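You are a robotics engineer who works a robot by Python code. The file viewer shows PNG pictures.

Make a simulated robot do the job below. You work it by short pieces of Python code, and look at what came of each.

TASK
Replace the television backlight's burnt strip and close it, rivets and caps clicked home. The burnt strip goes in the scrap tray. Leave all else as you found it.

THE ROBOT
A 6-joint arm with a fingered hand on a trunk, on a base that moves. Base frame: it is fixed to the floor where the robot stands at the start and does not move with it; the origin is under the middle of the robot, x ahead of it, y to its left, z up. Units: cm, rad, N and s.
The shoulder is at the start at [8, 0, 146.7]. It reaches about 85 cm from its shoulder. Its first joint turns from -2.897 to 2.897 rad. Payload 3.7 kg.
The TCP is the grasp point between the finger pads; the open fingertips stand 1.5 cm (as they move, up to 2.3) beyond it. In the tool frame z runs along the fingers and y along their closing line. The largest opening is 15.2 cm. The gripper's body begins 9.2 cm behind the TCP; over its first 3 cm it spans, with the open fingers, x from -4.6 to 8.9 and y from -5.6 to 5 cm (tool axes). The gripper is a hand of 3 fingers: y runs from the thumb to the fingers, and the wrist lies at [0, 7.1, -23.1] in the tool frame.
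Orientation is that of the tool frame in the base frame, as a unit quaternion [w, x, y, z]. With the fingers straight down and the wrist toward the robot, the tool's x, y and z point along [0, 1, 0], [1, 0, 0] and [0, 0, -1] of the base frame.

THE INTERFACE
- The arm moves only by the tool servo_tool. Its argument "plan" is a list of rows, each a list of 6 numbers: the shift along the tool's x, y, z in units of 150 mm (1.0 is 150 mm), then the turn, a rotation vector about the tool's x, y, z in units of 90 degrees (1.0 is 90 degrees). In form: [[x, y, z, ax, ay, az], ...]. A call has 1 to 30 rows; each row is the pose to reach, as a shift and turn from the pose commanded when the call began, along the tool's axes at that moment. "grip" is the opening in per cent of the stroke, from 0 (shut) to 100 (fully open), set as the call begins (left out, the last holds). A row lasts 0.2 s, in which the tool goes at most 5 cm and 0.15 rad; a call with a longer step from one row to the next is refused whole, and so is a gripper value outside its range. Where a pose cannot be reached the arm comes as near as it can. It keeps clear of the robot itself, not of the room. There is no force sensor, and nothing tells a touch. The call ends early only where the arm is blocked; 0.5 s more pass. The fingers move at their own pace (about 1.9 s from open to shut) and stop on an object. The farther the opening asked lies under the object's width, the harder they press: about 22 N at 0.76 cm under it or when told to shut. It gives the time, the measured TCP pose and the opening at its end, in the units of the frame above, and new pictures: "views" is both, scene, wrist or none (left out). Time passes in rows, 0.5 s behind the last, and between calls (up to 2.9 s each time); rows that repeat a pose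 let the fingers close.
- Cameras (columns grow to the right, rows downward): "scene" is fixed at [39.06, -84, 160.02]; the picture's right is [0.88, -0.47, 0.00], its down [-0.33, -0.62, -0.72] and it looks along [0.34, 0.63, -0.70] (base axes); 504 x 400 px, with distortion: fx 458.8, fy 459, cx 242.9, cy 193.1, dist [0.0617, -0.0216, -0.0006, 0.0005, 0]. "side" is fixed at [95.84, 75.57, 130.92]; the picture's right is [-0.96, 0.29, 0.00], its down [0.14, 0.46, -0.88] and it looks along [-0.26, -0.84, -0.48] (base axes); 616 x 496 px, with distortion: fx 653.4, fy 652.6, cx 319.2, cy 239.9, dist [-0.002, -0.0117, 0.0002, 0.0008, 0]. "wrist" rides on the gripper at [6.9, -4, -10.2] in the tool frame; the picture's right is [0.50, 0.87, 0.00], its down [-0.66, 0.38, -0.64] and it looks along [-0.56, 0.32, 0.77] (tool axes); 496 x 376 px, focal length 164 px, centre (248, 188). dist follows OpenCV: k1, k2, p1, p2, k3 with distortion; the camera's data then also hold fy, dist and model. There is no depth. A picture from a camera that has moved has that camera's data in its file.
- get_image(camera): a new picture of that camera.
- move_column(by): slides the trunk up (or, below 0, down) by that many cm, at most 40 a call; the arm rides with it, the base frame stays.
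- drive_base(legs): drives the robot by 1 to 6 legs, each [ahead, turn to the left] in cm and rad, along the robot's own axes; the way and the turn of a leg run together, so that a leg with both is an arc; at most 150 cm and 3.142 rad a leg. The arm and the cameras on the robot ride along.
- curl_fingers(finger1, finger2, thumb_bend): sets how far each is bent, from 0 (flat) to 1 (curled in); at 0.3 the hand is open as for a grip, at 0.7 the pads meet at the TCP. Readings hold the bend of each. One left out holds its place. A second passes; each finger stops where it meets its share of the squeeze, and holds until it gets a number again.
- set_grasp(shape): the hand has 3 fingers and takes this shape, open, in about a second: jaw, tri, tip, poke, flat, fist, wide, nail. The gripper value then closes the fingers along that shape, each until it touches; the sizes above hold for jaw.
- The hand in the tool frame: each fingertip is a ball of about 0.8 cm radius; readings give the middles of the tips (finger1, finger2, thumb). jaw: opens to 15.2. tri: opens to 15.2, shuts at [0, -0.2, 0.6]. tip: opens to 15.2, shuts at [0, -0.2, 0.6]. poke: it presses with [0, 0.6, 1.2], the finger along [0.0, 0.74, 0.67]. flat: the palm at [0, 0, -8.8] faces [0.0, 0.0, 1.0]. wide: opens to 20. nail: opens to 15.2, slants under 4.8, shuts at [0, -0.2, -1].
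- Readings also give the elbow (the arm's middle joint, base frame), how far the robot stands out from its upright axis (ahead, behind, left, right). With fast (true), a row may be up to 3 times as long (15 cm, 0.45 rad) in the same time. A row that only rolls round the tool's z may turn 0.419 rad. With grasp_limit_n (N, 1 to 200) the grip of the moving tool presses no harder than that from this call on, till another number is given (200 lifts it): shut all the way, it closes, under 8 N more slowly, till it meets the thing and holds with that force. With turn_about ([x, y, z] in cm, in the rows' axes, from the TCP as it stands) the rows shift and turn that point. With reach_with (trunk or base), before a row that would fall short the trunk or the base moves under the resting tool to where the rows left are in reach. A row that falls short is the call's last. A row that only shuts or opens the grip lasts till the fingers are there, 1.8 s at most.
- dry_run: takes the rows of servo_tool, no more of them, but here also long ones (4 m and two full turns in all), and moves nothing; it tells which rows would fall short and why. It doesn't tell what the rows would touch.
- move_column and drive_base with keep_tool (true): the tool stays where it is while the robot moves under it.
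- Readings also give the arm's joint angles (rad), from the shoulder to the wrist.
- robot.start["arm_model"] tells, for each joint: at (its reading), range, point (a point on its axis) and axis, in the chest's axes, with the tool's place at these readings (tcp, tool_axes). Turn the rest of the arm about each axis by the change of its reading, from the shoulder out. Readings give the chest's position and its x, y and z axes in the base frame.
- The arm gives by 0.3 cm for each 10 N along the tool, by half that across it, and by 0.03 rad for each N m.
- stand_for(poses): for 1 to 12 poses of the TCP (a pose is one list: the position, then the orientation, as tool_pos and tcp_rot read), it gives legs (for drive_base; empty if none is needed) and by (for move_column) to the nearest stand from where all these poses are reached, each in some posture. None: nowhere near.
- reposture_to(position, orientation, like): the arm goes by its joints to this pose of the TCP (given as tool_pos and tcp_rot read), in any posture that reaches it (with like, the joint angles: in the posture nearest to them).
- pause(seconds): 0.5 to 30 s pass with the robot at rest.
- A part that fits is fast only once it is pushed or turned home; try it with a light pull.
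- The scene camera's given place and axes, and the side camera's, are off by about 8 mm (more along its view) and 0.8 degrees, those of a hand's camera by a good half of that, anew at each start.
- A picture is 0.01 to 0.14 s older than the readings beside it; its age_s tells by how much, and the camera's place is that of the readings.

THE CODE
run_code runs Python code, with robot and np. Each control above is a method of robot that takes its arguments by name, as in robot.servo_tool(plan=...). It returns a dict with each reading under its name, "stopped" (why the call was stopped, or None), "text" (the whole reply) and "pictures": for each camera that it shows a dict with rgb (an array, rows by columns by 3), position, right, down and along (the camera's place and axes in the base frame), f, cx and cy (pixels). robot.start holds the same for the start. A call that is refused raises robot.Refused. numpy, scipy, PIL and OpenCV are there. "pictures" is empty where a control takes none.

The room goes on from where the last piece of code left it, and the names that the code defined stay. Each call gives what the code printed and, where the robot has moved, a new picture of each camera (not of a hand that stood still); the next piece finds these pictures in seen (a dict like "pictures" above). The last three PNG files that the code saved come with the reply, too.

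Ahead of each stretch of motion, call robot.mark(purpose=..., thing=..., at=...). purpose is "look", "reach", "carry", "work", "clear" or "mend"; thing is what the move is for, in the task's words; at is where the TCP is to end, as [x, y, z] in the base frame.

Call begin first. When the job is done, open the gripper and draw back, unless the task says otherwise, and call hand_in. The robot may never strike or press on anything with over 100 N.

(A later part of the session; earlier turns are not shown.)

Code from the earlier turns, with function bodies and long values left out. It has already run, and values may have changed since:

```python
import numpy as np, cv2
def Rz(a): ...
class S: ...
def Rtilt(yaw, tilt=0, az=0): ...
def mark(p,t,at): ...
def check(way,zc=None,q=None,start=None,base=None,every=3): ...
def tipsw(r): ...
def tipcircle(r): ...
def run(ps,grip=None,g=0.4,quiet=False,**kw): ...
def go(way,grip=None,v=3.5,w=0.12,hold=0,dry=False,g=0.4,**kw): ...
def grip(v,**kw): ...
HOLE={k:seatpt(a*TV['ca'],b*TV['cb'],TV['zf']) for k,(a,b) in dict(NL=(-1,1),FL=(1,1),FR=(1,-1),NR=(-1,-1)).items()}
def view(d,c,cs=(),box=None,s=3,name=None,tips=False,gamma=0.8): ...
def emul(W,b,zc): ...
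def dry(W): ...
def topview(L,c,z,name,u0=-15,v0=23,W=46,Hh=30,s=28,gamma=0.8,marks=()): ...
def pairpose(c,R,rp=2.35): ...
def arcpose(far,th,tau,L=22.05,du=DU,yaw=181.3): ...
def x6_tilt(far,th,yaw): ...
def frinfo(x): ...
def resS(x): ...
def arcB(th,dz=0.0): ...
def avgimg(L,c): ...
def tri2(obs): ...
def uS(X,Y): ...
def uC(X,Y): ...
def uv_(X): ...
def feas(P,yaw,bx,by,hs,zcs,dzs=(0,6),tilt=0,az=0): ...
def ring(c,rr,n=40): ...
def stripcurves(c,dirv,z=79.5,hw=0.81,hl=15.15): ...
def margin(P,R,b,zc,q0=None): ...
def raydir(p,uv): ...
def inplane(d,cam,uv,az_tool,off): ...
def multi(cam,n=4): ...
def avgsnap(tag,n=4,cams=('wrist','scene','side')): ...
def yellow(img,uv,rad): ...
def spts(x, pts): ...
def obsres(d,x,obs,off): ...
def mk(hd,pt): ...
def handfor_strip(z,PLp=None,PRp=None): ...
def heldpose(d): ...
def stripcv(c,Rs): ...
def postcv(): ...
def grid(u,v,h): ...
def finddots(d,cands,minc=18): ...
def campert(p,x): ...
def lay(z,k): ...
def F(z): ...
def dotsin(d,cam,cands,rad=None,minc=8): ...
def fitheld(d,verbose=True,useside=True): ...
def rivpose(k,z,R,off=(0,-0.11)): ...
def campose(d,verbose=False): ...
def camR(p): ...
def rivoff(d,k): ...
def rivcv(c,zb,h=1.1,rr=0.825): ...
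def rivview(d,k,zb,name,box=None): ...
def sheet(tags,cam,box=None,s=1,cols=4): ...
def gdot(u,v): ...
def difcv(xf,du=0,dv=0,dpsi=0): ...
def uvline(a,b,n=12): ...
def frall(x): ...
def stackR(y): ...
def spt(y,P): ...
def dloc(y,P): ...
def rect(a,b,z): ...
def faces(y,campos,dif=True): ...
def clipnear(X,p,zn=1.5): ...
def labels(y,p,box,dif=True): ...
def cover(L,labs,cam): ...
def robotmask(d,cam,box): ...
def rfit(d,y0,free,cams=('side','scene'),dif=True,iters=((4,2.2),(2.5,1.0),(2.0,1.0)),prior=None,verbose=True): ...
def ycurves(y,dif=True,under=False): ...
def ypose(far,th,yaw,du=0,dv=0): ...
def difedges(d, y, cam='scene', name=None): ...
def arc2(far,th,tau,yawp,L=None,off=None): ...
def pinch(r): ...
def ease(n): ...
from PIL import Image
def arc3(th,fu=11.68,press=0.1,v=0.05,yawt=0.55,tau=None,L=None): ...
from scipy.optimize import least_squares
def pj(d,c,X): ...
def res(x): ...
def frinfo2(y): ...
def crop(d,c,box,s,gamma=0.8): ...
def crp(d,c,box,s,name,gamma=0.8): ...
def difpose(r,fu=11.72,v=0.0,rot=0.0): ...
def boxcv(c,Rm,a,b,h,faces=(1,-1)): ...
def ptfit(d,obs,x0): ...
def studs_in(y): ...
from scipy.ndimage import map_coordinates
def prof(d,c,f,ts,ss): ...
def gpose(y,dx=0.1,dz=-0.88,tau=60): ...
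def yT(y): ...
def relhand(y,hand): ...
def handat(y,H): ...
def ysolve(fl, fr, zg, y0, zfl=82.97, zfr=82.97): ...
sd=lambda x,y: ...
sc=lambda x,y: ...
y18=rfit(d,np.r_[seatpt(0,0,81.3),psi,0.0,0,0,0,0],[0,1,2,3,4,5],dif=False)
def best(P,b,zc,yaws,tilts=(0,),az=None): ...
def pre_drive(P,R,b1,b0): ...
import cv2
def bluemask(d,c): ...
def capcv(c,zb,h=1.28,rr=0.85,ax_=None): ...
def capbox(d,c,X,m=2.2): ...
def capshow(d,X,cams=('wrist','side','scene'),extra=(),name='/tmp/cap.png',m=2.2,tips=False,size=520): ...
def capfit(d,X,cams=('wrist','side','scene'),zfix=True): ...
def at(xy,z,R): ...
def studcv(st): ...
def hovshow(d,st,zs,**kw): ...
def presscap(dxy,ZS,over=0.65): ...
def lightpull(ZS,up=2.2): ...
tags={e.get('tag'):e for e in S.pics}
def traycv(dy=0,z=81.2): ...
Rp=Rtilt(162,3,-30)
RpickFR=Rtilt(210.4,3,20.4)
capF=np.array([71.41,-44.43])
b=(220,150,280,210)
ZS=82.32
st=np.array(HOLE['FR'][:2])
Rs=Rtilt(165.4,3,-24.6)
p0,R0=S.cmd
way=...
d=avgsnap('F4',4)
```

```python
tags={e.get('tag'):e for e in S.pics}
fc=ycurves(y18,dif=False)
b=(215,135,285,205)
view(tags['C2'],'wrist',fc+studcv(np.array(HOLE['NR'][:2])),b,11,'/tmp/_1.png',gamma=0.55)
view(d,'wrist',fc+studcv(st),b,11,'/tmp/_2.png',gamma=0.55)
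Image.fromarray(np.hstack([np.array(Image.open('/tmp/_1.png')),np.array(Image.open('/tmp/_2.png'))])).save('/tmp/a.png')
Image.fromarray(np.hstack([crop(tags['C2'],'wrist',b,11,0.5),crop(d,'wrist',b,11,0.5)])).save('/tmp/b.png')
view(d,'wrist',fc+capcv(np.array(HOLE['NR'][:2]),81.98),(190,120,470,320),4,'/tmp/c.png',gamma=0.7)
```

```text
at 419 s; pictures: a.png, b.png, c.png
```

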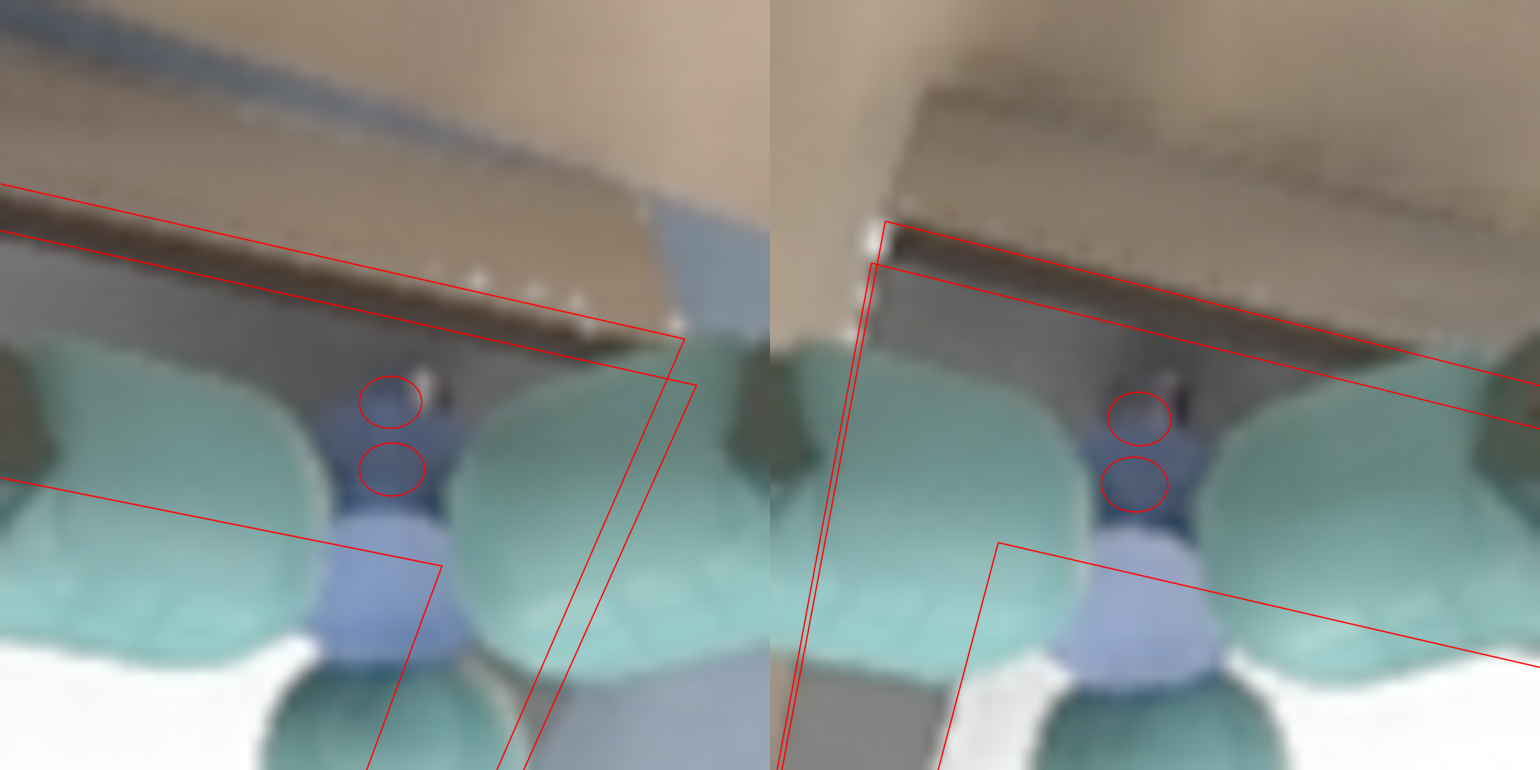

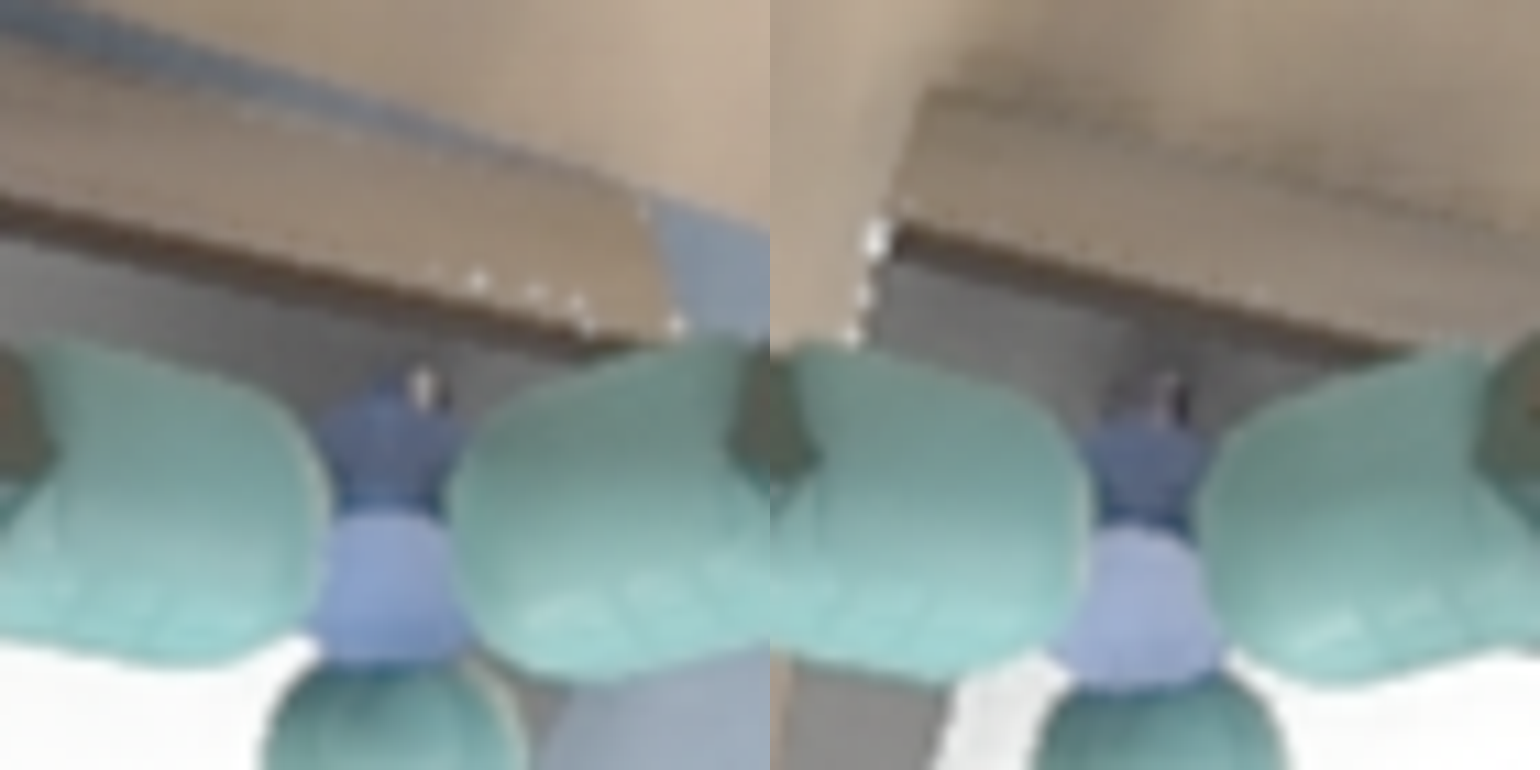

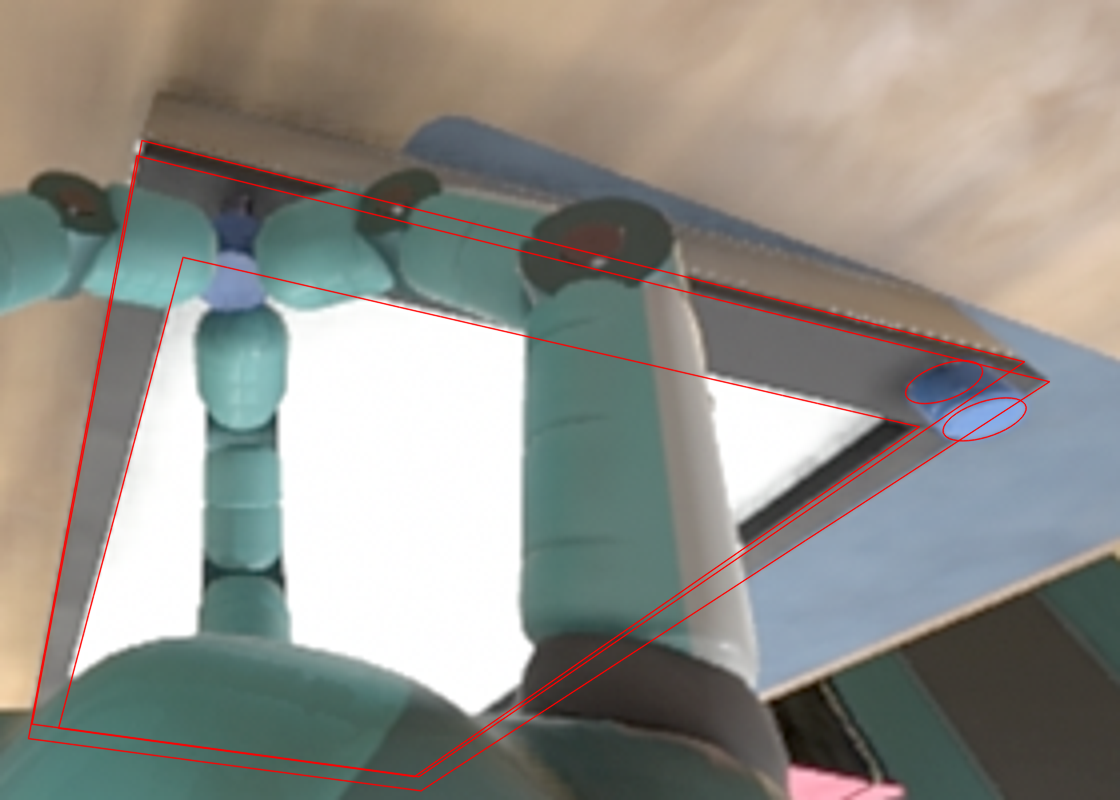

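```python
def presscap(dxy,ZS,over=0.95):
    p0,R0=S.cmd; xy=p0[:2]+np.array(dxy)
    mark('work','cap',[xy[0],xy[1],ZS])
    run([(np.r_[xy,z],R0) for z in (p0[2]-0.1,ZS+0.95,ZS+0.7,ZS+0.4)],g=0.0)
    z=S.r['tool_pos'][2]; print('z',z,'cmd',S.cmd[0][2],'gap',S.r['finger_gap'],S.r['chest axes'][2])
    if z-S.cmd[0][2]>0.33: print('BLOCKED?'); return False
    run([(np.r_[xy,z],R0) for z in (ZS,ZS-0.35,ZS-0.7,ZS-over)],g=0.0); print(S.r['chest axes'][2])
    return True
ok=presscap([0.07,-0.12],ZS)
d=avgsnap('F5',3)
b=capbox(d,'side',np.r_[st,81.98],2.6)
Image.fromarray(np.hstack([crop(e,'side',b,16,0.7) for e in (S.pics[2],d)])).save('/tmp/a.png')
b=(220,150,280,210)
Image.fromarray(np.hstack([crop(e,'wrist',b,9,0.7) for e in (tags['C5'],d)])).save('/tmp/b.png')
```

```text
t 419.9 pos [ 81.4  -39.8   82.71] yaw 165.4 z [0.045, -0.019, -0.999] gap 1.34 stopped None
   q [-0.005, 1.127, 0.0, 0.565, 0.147, -0.958, 2.918] tips [[1.17, 0.65, -1.15], [-1.22, 0.74, -1.02], [0.0, -1.45, -1.12]] bend [0.73, 0.72, 0.58] base [13.05, -9.28, -0.443] chest [13.09, -9.19, 117.07] elbow [49.35, -26.63, 105.8]
z 82.71 cmd 82.72 gap 1.34 [-0.0001, 0.0, 1.0]
t 421.2 pos [ 81.36 -39.91  82.43] yaw 165.4 z [0.056, -0.023, -0.998] gap 1.45 stopped None
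   q [-0.005, 1.133, 0.0, 0.531, 0.152, -0.922, 2.911] tips [[1.17, 0.65, -1.15], [-1.3, 0.72, -1.08], [0.0, -1.45, -1.12]] bend [0.73, 0.73, 0.58] base [13.05, -9.27, -0.443] chest [12.75, -9.09, 117.1] elbow [49.62, -26.44, 106.0]
[-0.0027, 0.0012, 1.0]
at 421 s; pictures: scene, wrist, side, a.png, b.png
```

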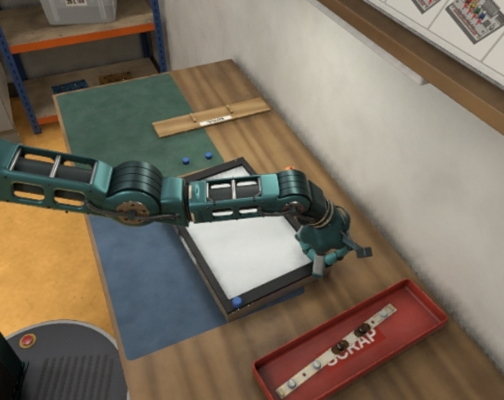

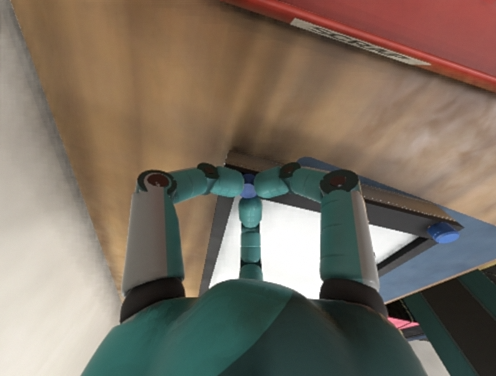

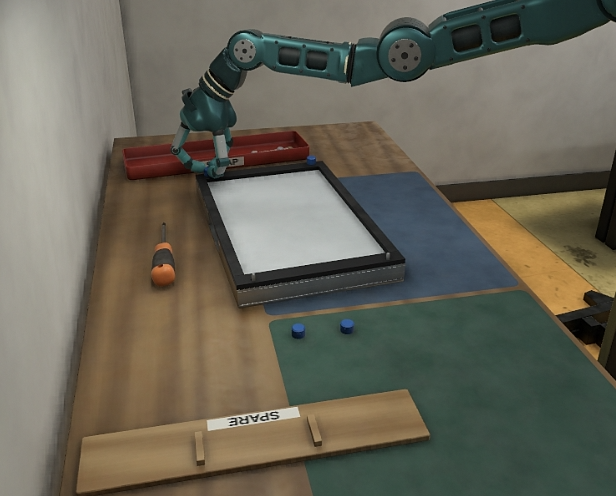

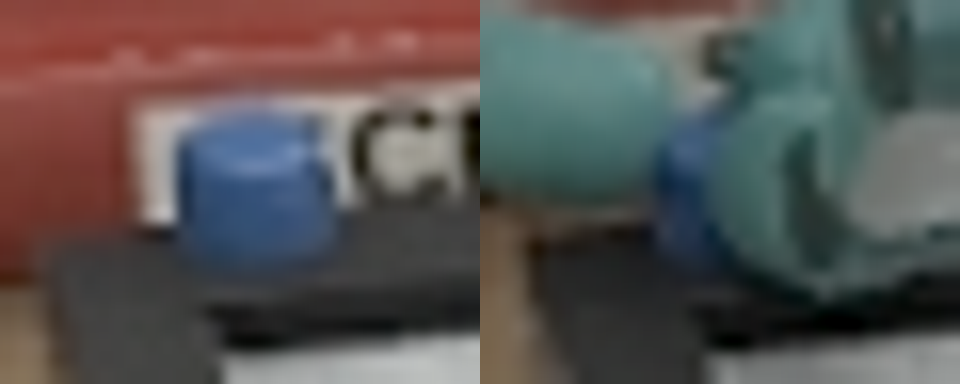

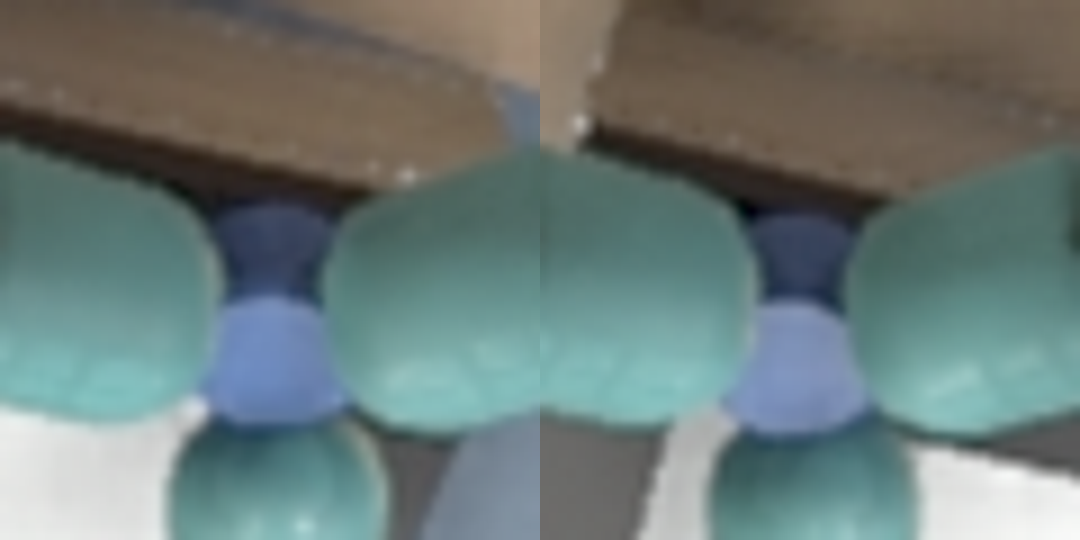

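```python
def checkcap(ZS,tag,st):
    p0,R0=S.cmd; xy=p0[:2]
    mark('work','cap',[xy[0],xy[1],ZS+1.0])
    run([(np.r_[xy,z],R0) for z in (ZS-0.3,ZS+0.03,ZS+0.03)],g=0.0,grip=14)
    grip(0,grasp_limit_n=1)
    d1=avgsnap(tag+'a',2)
    p0,R0=S.cmd
    run([(p0+[0,0,z],R0) for z in (0.15,0.4,0.7,1.0)],g=0.0)
    d=avgsnap(tag+'b',3)
    b=capbox(d,'side',np.r_[st,81.98],2.6); s=int(440/(b[2]-b[0]))
    Image.fromarray(np.hstack([crop(e,'side',b,s,0.7) for e in (S.pics[2],d1,d)])).save('/tmp/a.png')
    b=(220,150,280,210)
    Image.fromarray(np.hstack([crop(e,'wrist',b,9,0.7) for e in (d1,d)])).save('/tmp/b.png')
    return d
d=checkcap(ZS,'F6',st)
```

```text
t 422.3 pos [ 81.35 -39.91  82.44] yaw 165.5 z [0.046, -0.017, -0.999] gap 2.05 stopped None
   q [-0.005, 1.126, 0.0, 0.56, 0.147, -0.949, 2.916] tips [[1.5, 0.9, -1.11], [-1.48, 0.87, -1.03], [0.02, -1.8, -1.15]] bend [0.71, 0.71, 0.56] base [13.06, -9.28, -0.443] chest [13.1, -9.19, 117.2] elbow [49.16, -26.34, 105.77]
t 423.1 pos [ 81.43 -39.94  82.45] yaw 165.5 z [0.046, -0.017, -0.999] gap 1.28 stopped None
   q [-0.005, 1.129, 0.0, 0.552, 0.147, -0.948, 2.916] tips [[1.21, 0.75, -0.96], [-1.45, 0.78, -0.92], [0.05, -1.61, -0.83]] bend [0.73, 0.72, 0.58] base [13.05, -9.28, -0.443] chest [13.05, -9.19, 117.21] elbow [49.72, -26.51, 105.89]
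t 424.3 pos [ 81.39 -39.93  83.32] yaw 165.4 z [0.046, -0.017, -0.999] gap 1.25 stopped None
   q [-0.003, 1.136, 0.0, 0.572, 0.145, -0.974, 2.92] tips [[1.17, 0.7, -1.05], [-1.24, 0.74, -1.01], [-0.01, -1.48, -1.02]] bend [0.73, 0.73, 0.59] base [13.05, -9.28, -0.443] chest [13.09, -9.19, 117.21] elbow [49.94, -26.58, 106.08]
at 424 s; pictures: scene, wrist, side, a.png, b.png
```

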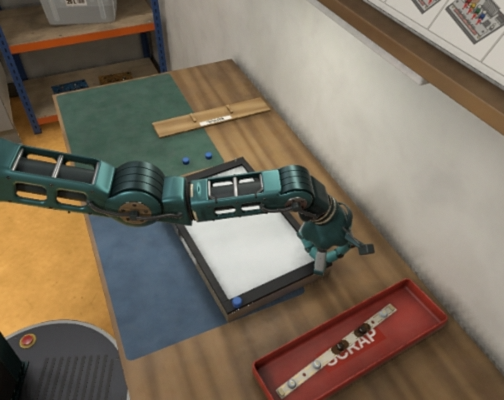

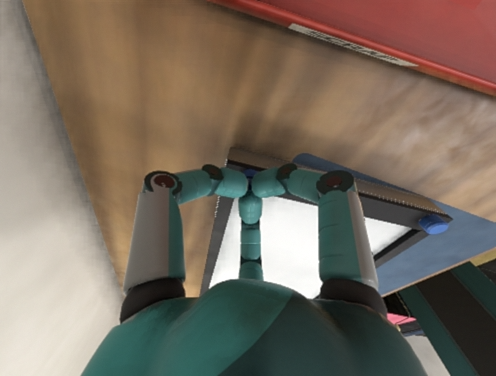

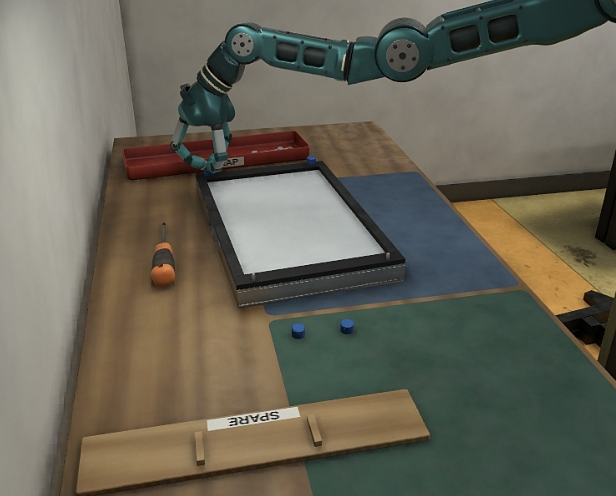

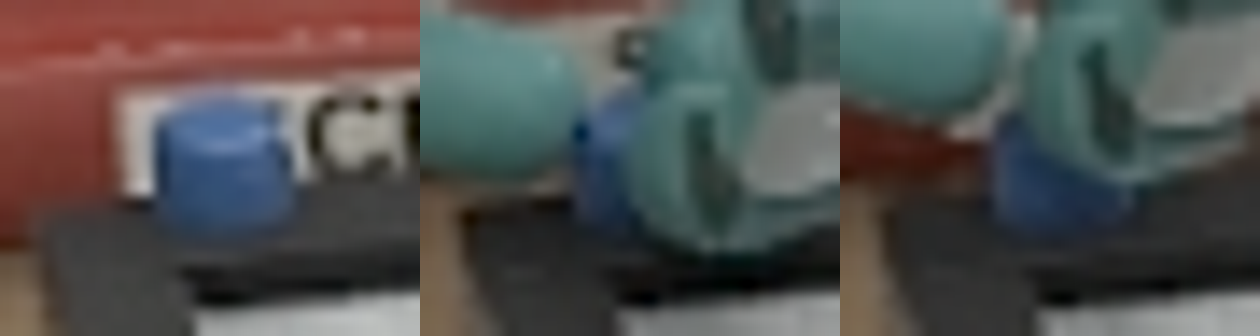

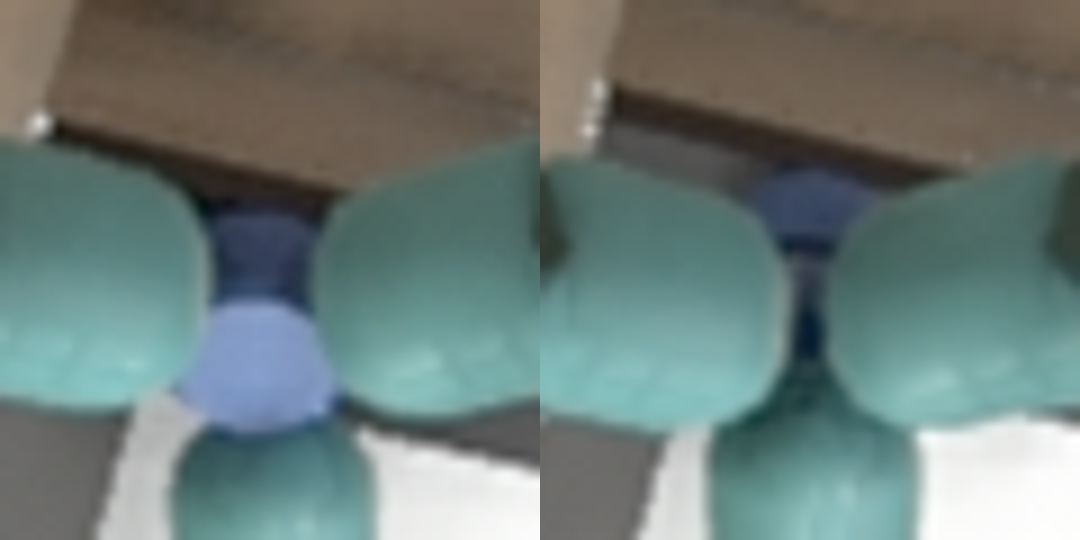

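```python
def bp(d,c,px,z):
    s=least_squares(lambda x:pj(d,c,[x[0],x[1],z])[0]-np.array(px),[70.,-45.]); return s.x
def redmask(d,c='scene'):
    im=np.asarray(d[c]['rgb'],float); return np.clip(((im[...,0]-im[...,1])/(im[...,0]+10)-0.27)/0.12,0,1)
def trayfit(d,x0=(0,0,0),box=(225,265,470,400)):
    M=cv2.GaussianBlur(redmask(d),(0,0),0.8)
    K0=np.array([[58.55,-45.85],[96.3,-48.8],[95.5,-59.75],[57.7,-56.8]]); c0=K0.mean(0)
    def corners(x): return (K0-c0)@Rz(np.radians(x[2]))[:2,:2].T+c0+x[:2]
    def res(x):
        K=corners(x); out=[]
        for i,j in ((0,1),(1,2)):
            for t in np.linspace(0.08,0.92,25):
                P=K[i]+(K[j]-K[i])*t; uv=pj(d,'scene',[P[0],P[1],81.2])[0]
                out.append(map_coordinates(M,[[uv[1]],[uv[0]]],order=1)[0]-0.5)
        return np.array(out)
    s=least_squares(res,np.array(x0,float),loss='soft_l1',f_scale=0.2,diff_step=None,x_scale=0.1); return s.x,corners(s.x),np.abs(s.fun).mean()
t0=trayfit(S.pics[2]); print(t0)
print(trayfit(tags['Z13']))
print(bp(d,'scene',(254,361),81.2),bp(d,'scene',(406.4,279.4),81.2),bp(d,'scene',(446.4,316.6),81.2))
t1=trayfit(d,(0.4,-3.2,5.5)); print(t1)
K=t1[1]
view(d,'scene',[np.c_[np.linspace(K[i],K[(i+1)%4],20),np.full(20,81.2)] for i in range(4)],(230,255,460,400),5,'/tmp/c.png')
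```

```text
(array([0.104, 0.03 , 0.072]), array([[ 58.645, -45.843],
       [ 96.399, -48.745],
       [ 95.612, -59.696],
       [ 57.809, -56.794]]), np.float64(0.04420791213390321))
(array([ 0.106,  0.159, -0.149]), array([[ 58.674, -45.643],
       [ 96.416, -48.692],
       [ 95.587, -59.639],
       [ 57.795, -56.591]]), np.float64(0.048024352789067526))
[ 59.089 -51.184] [ 95.429 -50.563] [ 96.169 -60.576]
(array([ 0.582, -3.213,  6.216]), array([[ 58.488, -51.103],
       [ 96.336, -49.948],
       [ 96.726, -60.92 ],
       [ 58.829, -62.08 ]]), np.float64(0.057976587698057136))
at 424 s; pictures: c.png
```

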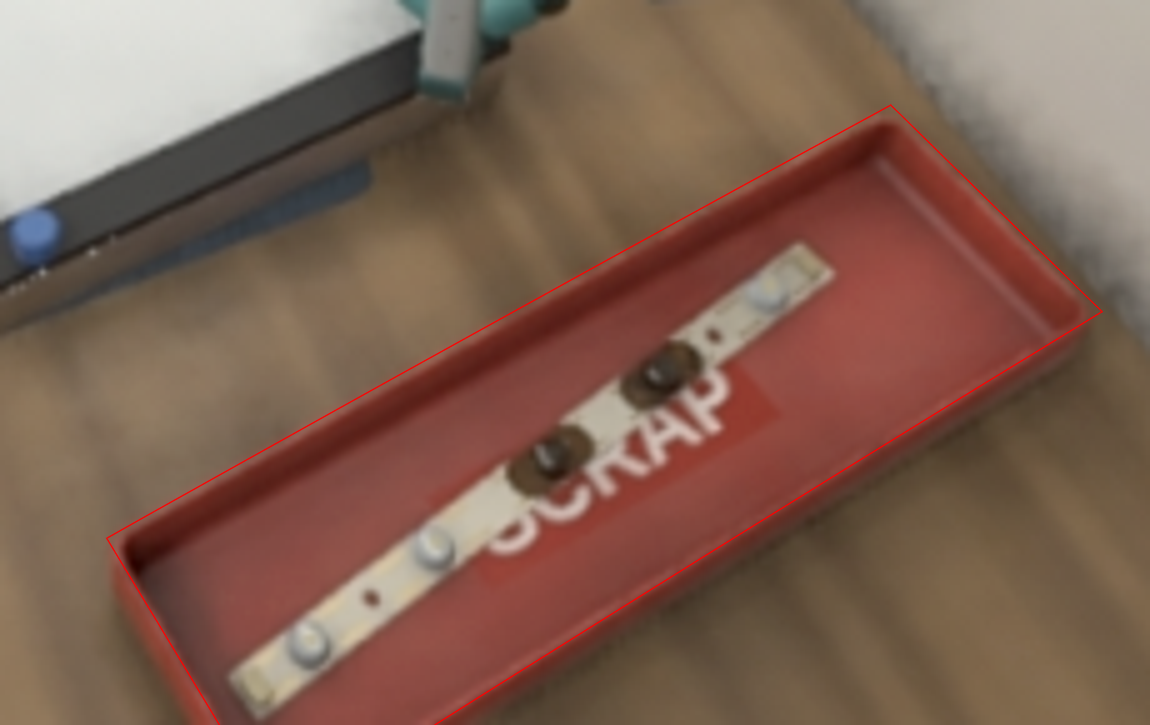

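```python
p0,R0=S.cmd
mark('reach','scrap tray',[70.35,-51.5,79.75])
way=[(p0+[0,0,1.3],R0),(np.array([75.5,-46.5,84.6]),Rtilt(163,3,-28)),(np.array([70.7,-51.2,83.2]),Rp),(np.array([70.35,-51.5,81.6]),Rp),(np.array([70.35,-51.5,79.75]),Rp)]
go(way,grip=26,v=2.2,g=0.5,grasp_limit_n=15)
print([np.round(t,2) for t in tipsw(S.r)])
if abs(S.r['tool_pos'][2]-79.75)<0.35:
    mark('work','scrap tray',[70.2,-47.4,79.75])
    go([(np.array([70.3,-50.6,79.75]),Rp),(np.array([70.2,-47.4,79.75]),Rp)],v=1.0,g=0.5)
d=avgsnap('T2',2)
print(trayfit(d,(0.1,0,0)))
view(d,'scene',traycv(),(230,255,460,400),5,'/tmp/c.png')
```

```text
t 427.2 pos [ 70.22 -51.58  79.73] yaw 161.9 z [0.046, -0.026, -0.999] gap 3.87 stopped None
   q [0.264, 0.923, 0.0, 0.894, 0.284, -1.119, 2.714] tips [[2.33, 1.38, -0.95], [-2.46, 1.39, -0.95], [0.0, -2.74, -0.99]] bend [0.64, 0.65, 0.51] base [13.05, -9.28, -0.443] chest [13.09, -9.18, 117.21] elbow [42.8, -31.5, 99.17]
[array([ 68.14, -53.34,  80.63]), array([ 69.62, -48.79,  80.58]), array([ 72.78, -52.4 ,  80.86])]
t 428.9 pos [ 70.34 -47.46  79.82] yaw 161.9 z [0.048, -0.029, -0.998] gap 3.85 stopped None
   q [0.204, 0.813, 0.0, 1.126, 0.232, -1.222, 2.806] tips [[2.33, 1.38, -0.95], [-2.46, 1.39, -0.95], [0.0, -2.74, -0.99]] bend [0.64, 0.65, 0.51] base [13.05, -9.28, -0.443] chest [13.08, -9.21, 117.21] elbow [41.88, -28.69, 96.5]
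(array([ 0.064, -0.189,  0.352]), array([[ 58.571, -46.152],
       [ 96.339, -48.87 ],
       [ 95.606, -59.825],
       [ 57.788, -57.107]]), np.float64(0.11602594089856605))
at 429 s; pictures: scene, wrist, side, c.png
```

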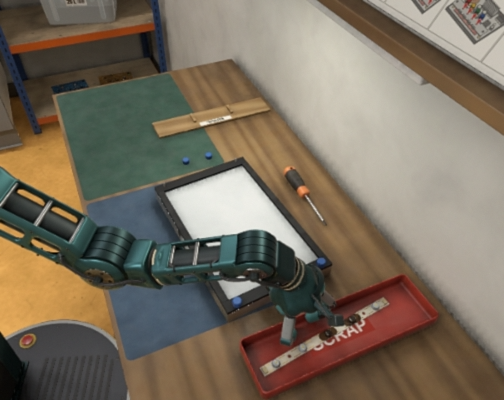

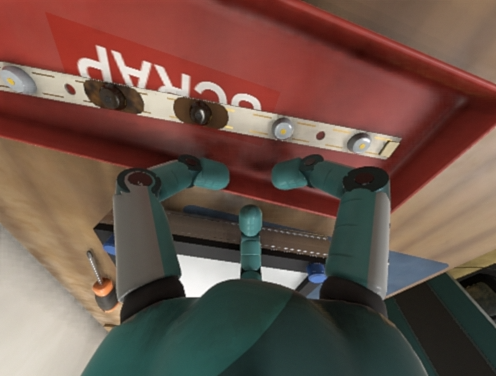

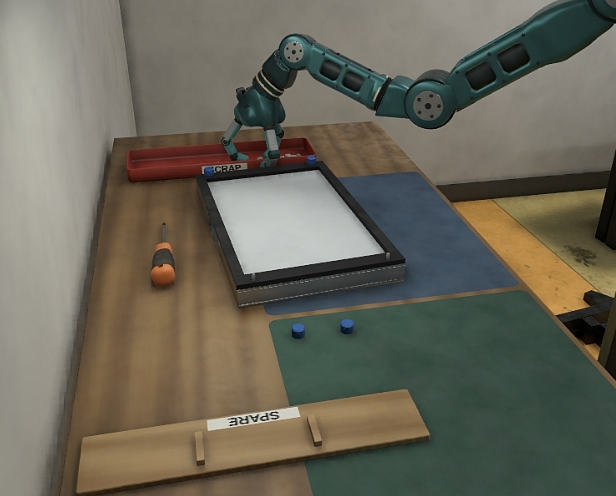

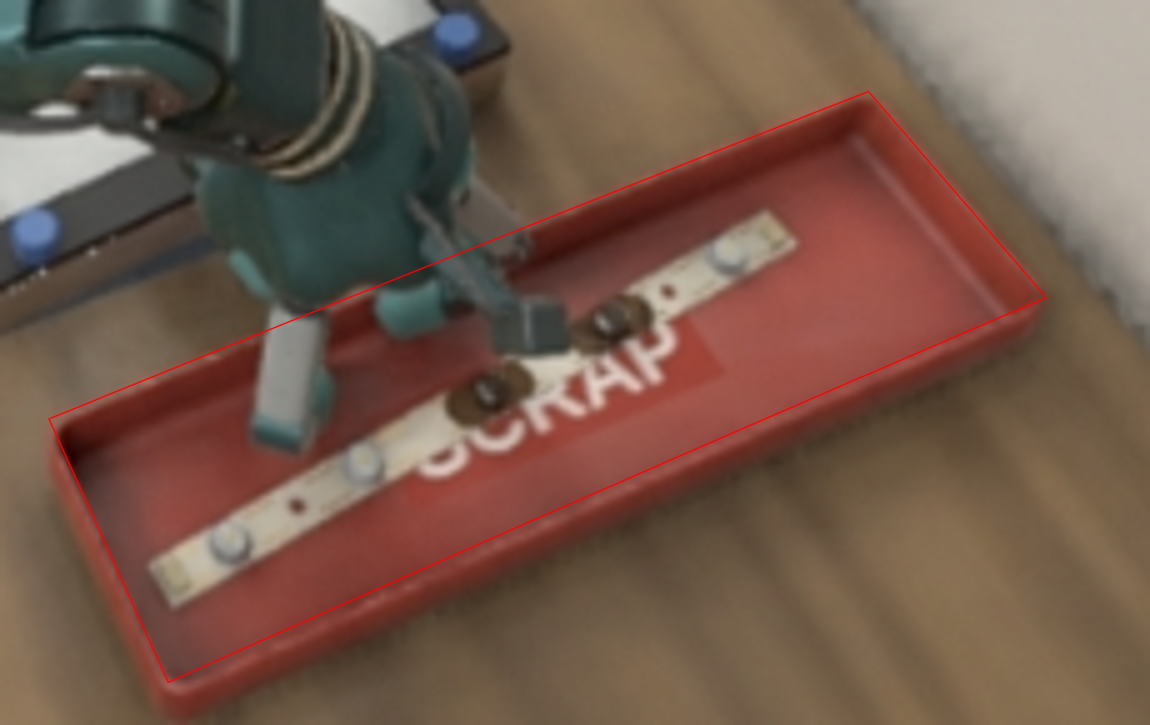

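```python
TC=np.array([0.0,-0.08,0])
capL=np.array([77.6,7.65]); Rl=Rtilt(212)
p0,R0=S.cmd
way=[(p0+[0,-0.45,0.6],R0),(p0+[0.1,-0.5,3.2],R0),(np.array([71.5,-42,86.2]),Rtilt(168,2,-25)),(np.array([75.5,-15,87.0]),Rtilt(193)),(np.array([77.3,3.5,85.6]),Rtilt(209)),at(capL,82.8,Rl),at(capL,81.2,Rl)]
check(way,every=3)
mark('reach','cap',at(capL,78.6,Rl)[0])
go(way,grip=21,v=3.2,g=0.6)
d=avgsnap('L0',3)
capshow(d,np.r_[capL,78.18],m=3.0,tips=True)
```

```text
0 [ 70.286 -47.888  80.806] 162 [ 0.213  0.834  1.122  0.235 -1.24   2.803] err 0.00 elbow [ 42.209 -29.478  96.873]
3 [ 71.626 -41.149  86.225] 169 [ 0.108  0.839  1.338  0.23  -1.478  2.846] err 0.00 elbow [ 43.939 -27.149  97.015]
6 [ 73.115 -31.1    86.523] 178 [-0.063  0.777  1.49   0.221 -1.578  2.874] err 0.00 elbow [ 44.849 -22.43   95.332]
9 [ 74.604 -21.051  86.821] 187 [-0.248  0.764  1.535  0.206 -1.619  2.9  ] err 0.00 elbow [ 45.963 -17.693  95.006]
12 [ 75.89  -10.987  86.696] 196 [-0.435  0.783  1.491  0.188 -1.597  2.918] err 0.00 elbow [ 46.87  -12.834  95.503]
15 [76.872 -0.9   85.933] 205 [-0.615  0.829  1.358  0.171 -1.507  2.924] err 0.00 elbow [47.423 -7.924 96.732]
18 [77.532  7.608 82.329] 212 [-0.754  0.875  1.111  0.164 -1.306  2.908] err 0.00 elbow [47.386 -3.92  98.038]
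19 [77.532  7.608 81.2  ] 212 [-0.754  0.864  1.09   0.165 -1.275  2.902] err 0.00 elbow [47.177 -3.987 97.716]
t 433.8 pos [77.53  7.82 81.18] yaw 212.0 z [-0.001, -0.002, -1.0] gap 3.0 stopped None
   q [-0.757, 0.869, 0.0, 1.084, 0.164, -1.276, 2.904] tips [[2.06, 1.25, -0.99], [-2.11, 1.28, -0.94], [-0.06, -2.35, -0.91]] bend [0.67, 0.67, 0.53] base [13.05, -9.28, -0.443] chest [13.09, -9.2, 117.21] elbow [47.12, -4.1, 98.03]
at 434 s; pictures: scene, wrist, side, _t.png, cap.png
```

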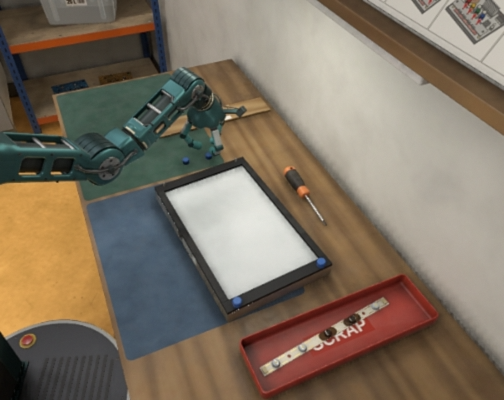

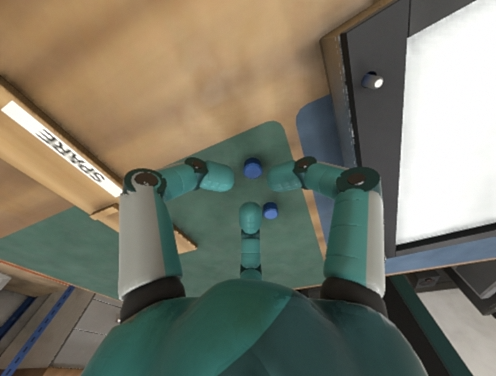

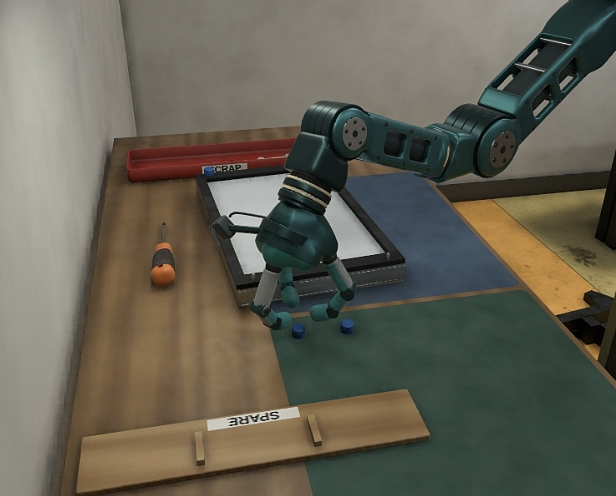

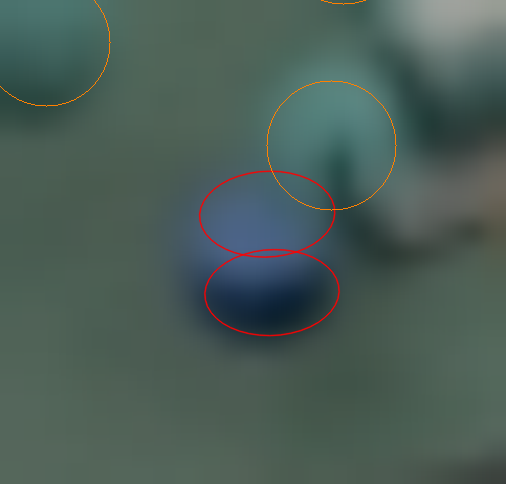

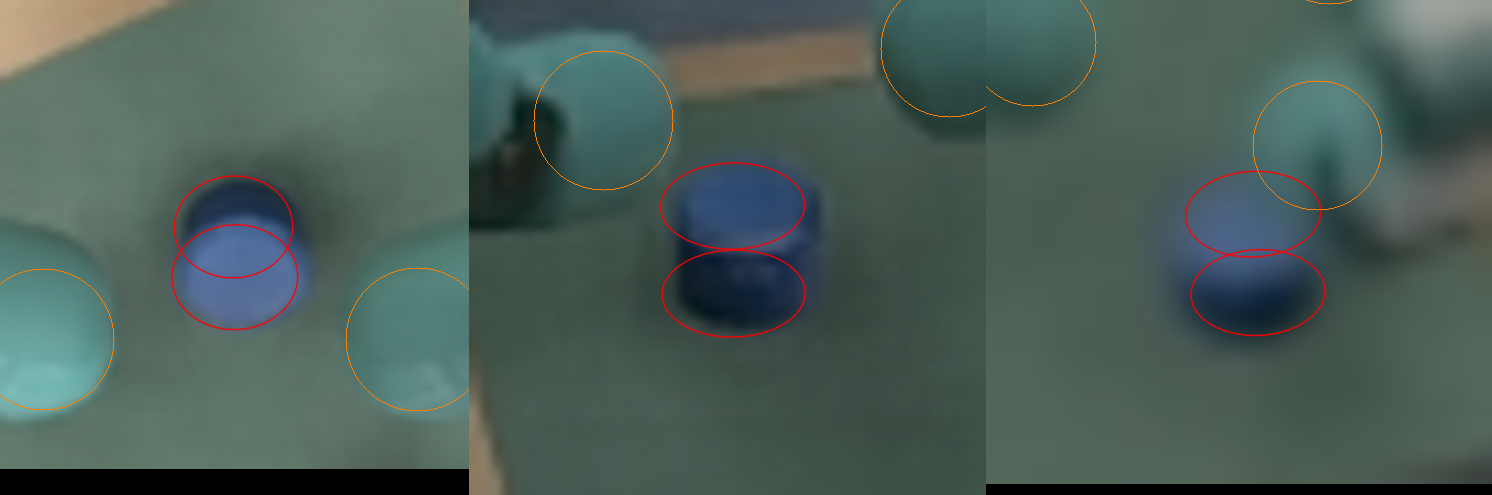

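```python
capL=np.array([77.42,7.6])
go([at(capL,79.4,Rl),at(capL,78.55,Rl)],v=1.2,g=0.5)
grip(0,grasp_limit_n=1)
d1=avgsnap('L1',2)
zp=S.cmd[0][2]; print(zp)
st=np.array(HOLE['FL'][:2]); ZS=82.38
mark('carry','cap',at(st,ZS,Rtilt(206))[0])
p0,R0=S.cmd
run([(p0+[0,0,z],R0) for z in (0.15,0.4,0.7,1.0)],g=0.0)
d=avgsnap('L2',2)
b=capbox(d,'side',np.r_[capL,78.5],2.6); s=int(440/(b[2]-b[0]))
Image.fromarray(np.hstack([crop(e,'side',b,s,0.7) for e in (d1,d)])).save('/tmp/a.png')
b=(220,150,280,210)
Image.fromarray(np.hstack([crop(e,'wrist',b,9,0.7) for e in (d1,d)])).save('/tmp/b.png')
```

```text
t 434.9 pos [77.34  7.44 78.68] yaw 212.0 z [-0.002, -0.003, -1.0] gap 3.0 stopped None
   q [-0.754, 0.841, 0.0, 1.044, 0.169, -1.21, 2.889] tips [[2.06, 1.25, -0.99], [-2.11, 1.28, -0.94], [-0.06, -2.35, -0.91]] bend [0.67, 0.67, 0.53] base [13.05, -9.28, -0.443] chest [13.1, -9.17, 117.21] elbow [46.6, -4.25, 96.94]
t 436.2 pos [77.48  7.5  78.8 ] yaw 212.0 z [-0.001, -0.002, -1.0] gap 1.23 stopped None
   q [-0.754, 0.841, 0.0, 1.047, 0.169, -1.211, 2.889] tips [[1.28, 0.83, -1.06], [-1.32, 0.83, -1.09], [-0.05, -1.28, -1.02]] bend [0.72, 0.72, 0.6] base [13.05, -9.28, -0.443] chest [13.1, -9.17, 117.21] elbow [46.6, -4.25, 96.94]
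78.61500000000001
t 437.3 pos [77.41  7.41 79.76] yaw 211.8 z [-0.001, -0.002, -1.0] gap 1.23 stopped None
   q [-0.754, 0.845, 0.0, 1.075, 0.169, -1.241, 2.894] tips [[1.28, 0.73, -0.97], [-1.32, 0.83, -1.09], [0.07, -1.42, -0.98]] bend [0.72, 0.72, 0.6] base [13.05, -9.28, -0.443] chest [13.09, -9.17, 117.21] elbow [46.96, -4.21, 97.0]
at 437 s; pictures: scene, wrist, side, a.png, b.png
```

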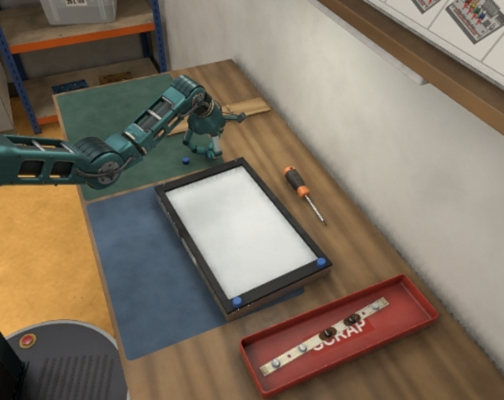

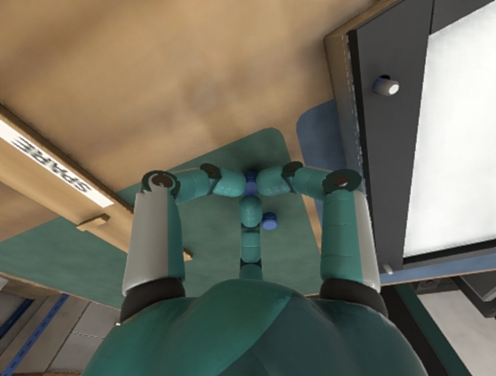

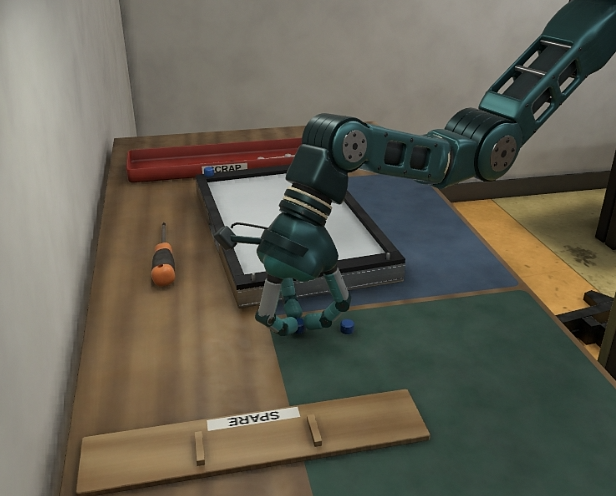

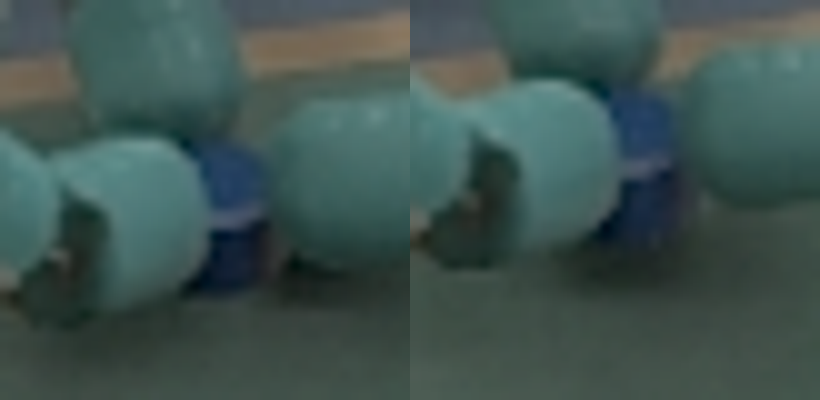

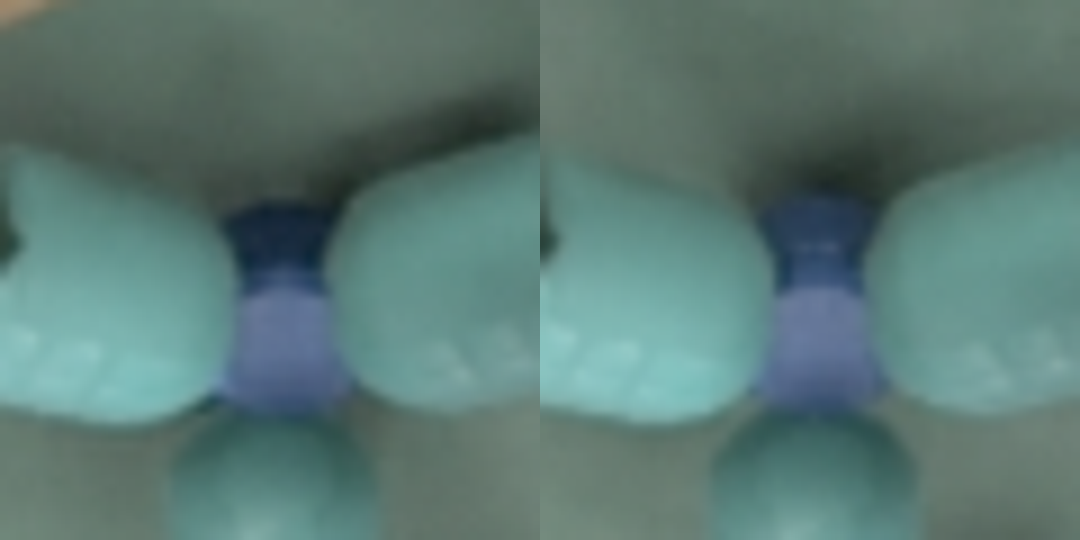

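```python
p0,R0=S.cmd
run([(p0+[0,0,0.15],R0),(p0+[0,0,0.4],R0)],g=0.3,grip=0,grasp_limit_n=12)
ok=S.r['finger_gap']>0.9
if ok:
    TC=np.array([0.0,0.02,0]); ZS=82.45; Rs=Rtilt(206)
    p0,R0=S.cmd
    way=[(p0+[0.2,-0.3,2.0],R0),(np.array([79.0,4.0,84.3]),Rtilt(209)),at(st+[-0.2,0.5],ZS+1.9,Rs),at(st,ZS+1.5,Rs)]
    go(way,v=2.0,g=0.5)
d=avgsnap('L3',4)
hovshow(d,st,ZS)
b=(215,135,285,205)
view(d,'wrist',fc+studcv(st),b,11,'/tmp/_2.png',gamma=0.55)
Image.fromarray(np.hstack([crop(d,'wrist',b,11,0.5),np.array(Image.open('/tmp/_2.png'))])).save('/tmp/a.png')
```

```text
t 438.2 pos [77.49  7.37 79.99] yaw 212.0 z [-0.001, -0.002, -1.0] gap 1.18 stopped None
   q [-0.752, 0.846, 0.0, 1.086, 0.169, -1.255, 2.896] tips [[1.28, 0.73, -0.97], [-1.24, 0.65, -0.98], [-0.05, -1.35, -1.05]] bend [0.72, 0.72, 0.6] base [13.05, -9.28, -0.443] chest [13.09, -9.18, 117.21] elbow [46.78, -4.1, 96.98]
t 440.3 pos [81.14 -1.29 83.98] yaw 206.2 z [0.0, 0.004, -1.0] gap 1.17 stopped None
   q [-0.588, 0.941, 0.0, 1.037, 0.211, -1.306, 2.843] tips [[1.28, 0.73, -0.97], [-1.24, 0.65, -0.98], [0.0, -1.41, -0.93]] bend [0.72, 0.72, 0.6] base [13.05, -9.28, -0.443] chest [13.09, -9.17, 117.21] elbow [49.78, -8.47, 99.93]
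cap centre [81.122 -1.299 83.52 ] stud [81.251 -1.318] err [-0.129  0.019]
at 440 s; pictures: scene, wrist, side, cap.png, _2.png, a.png
```

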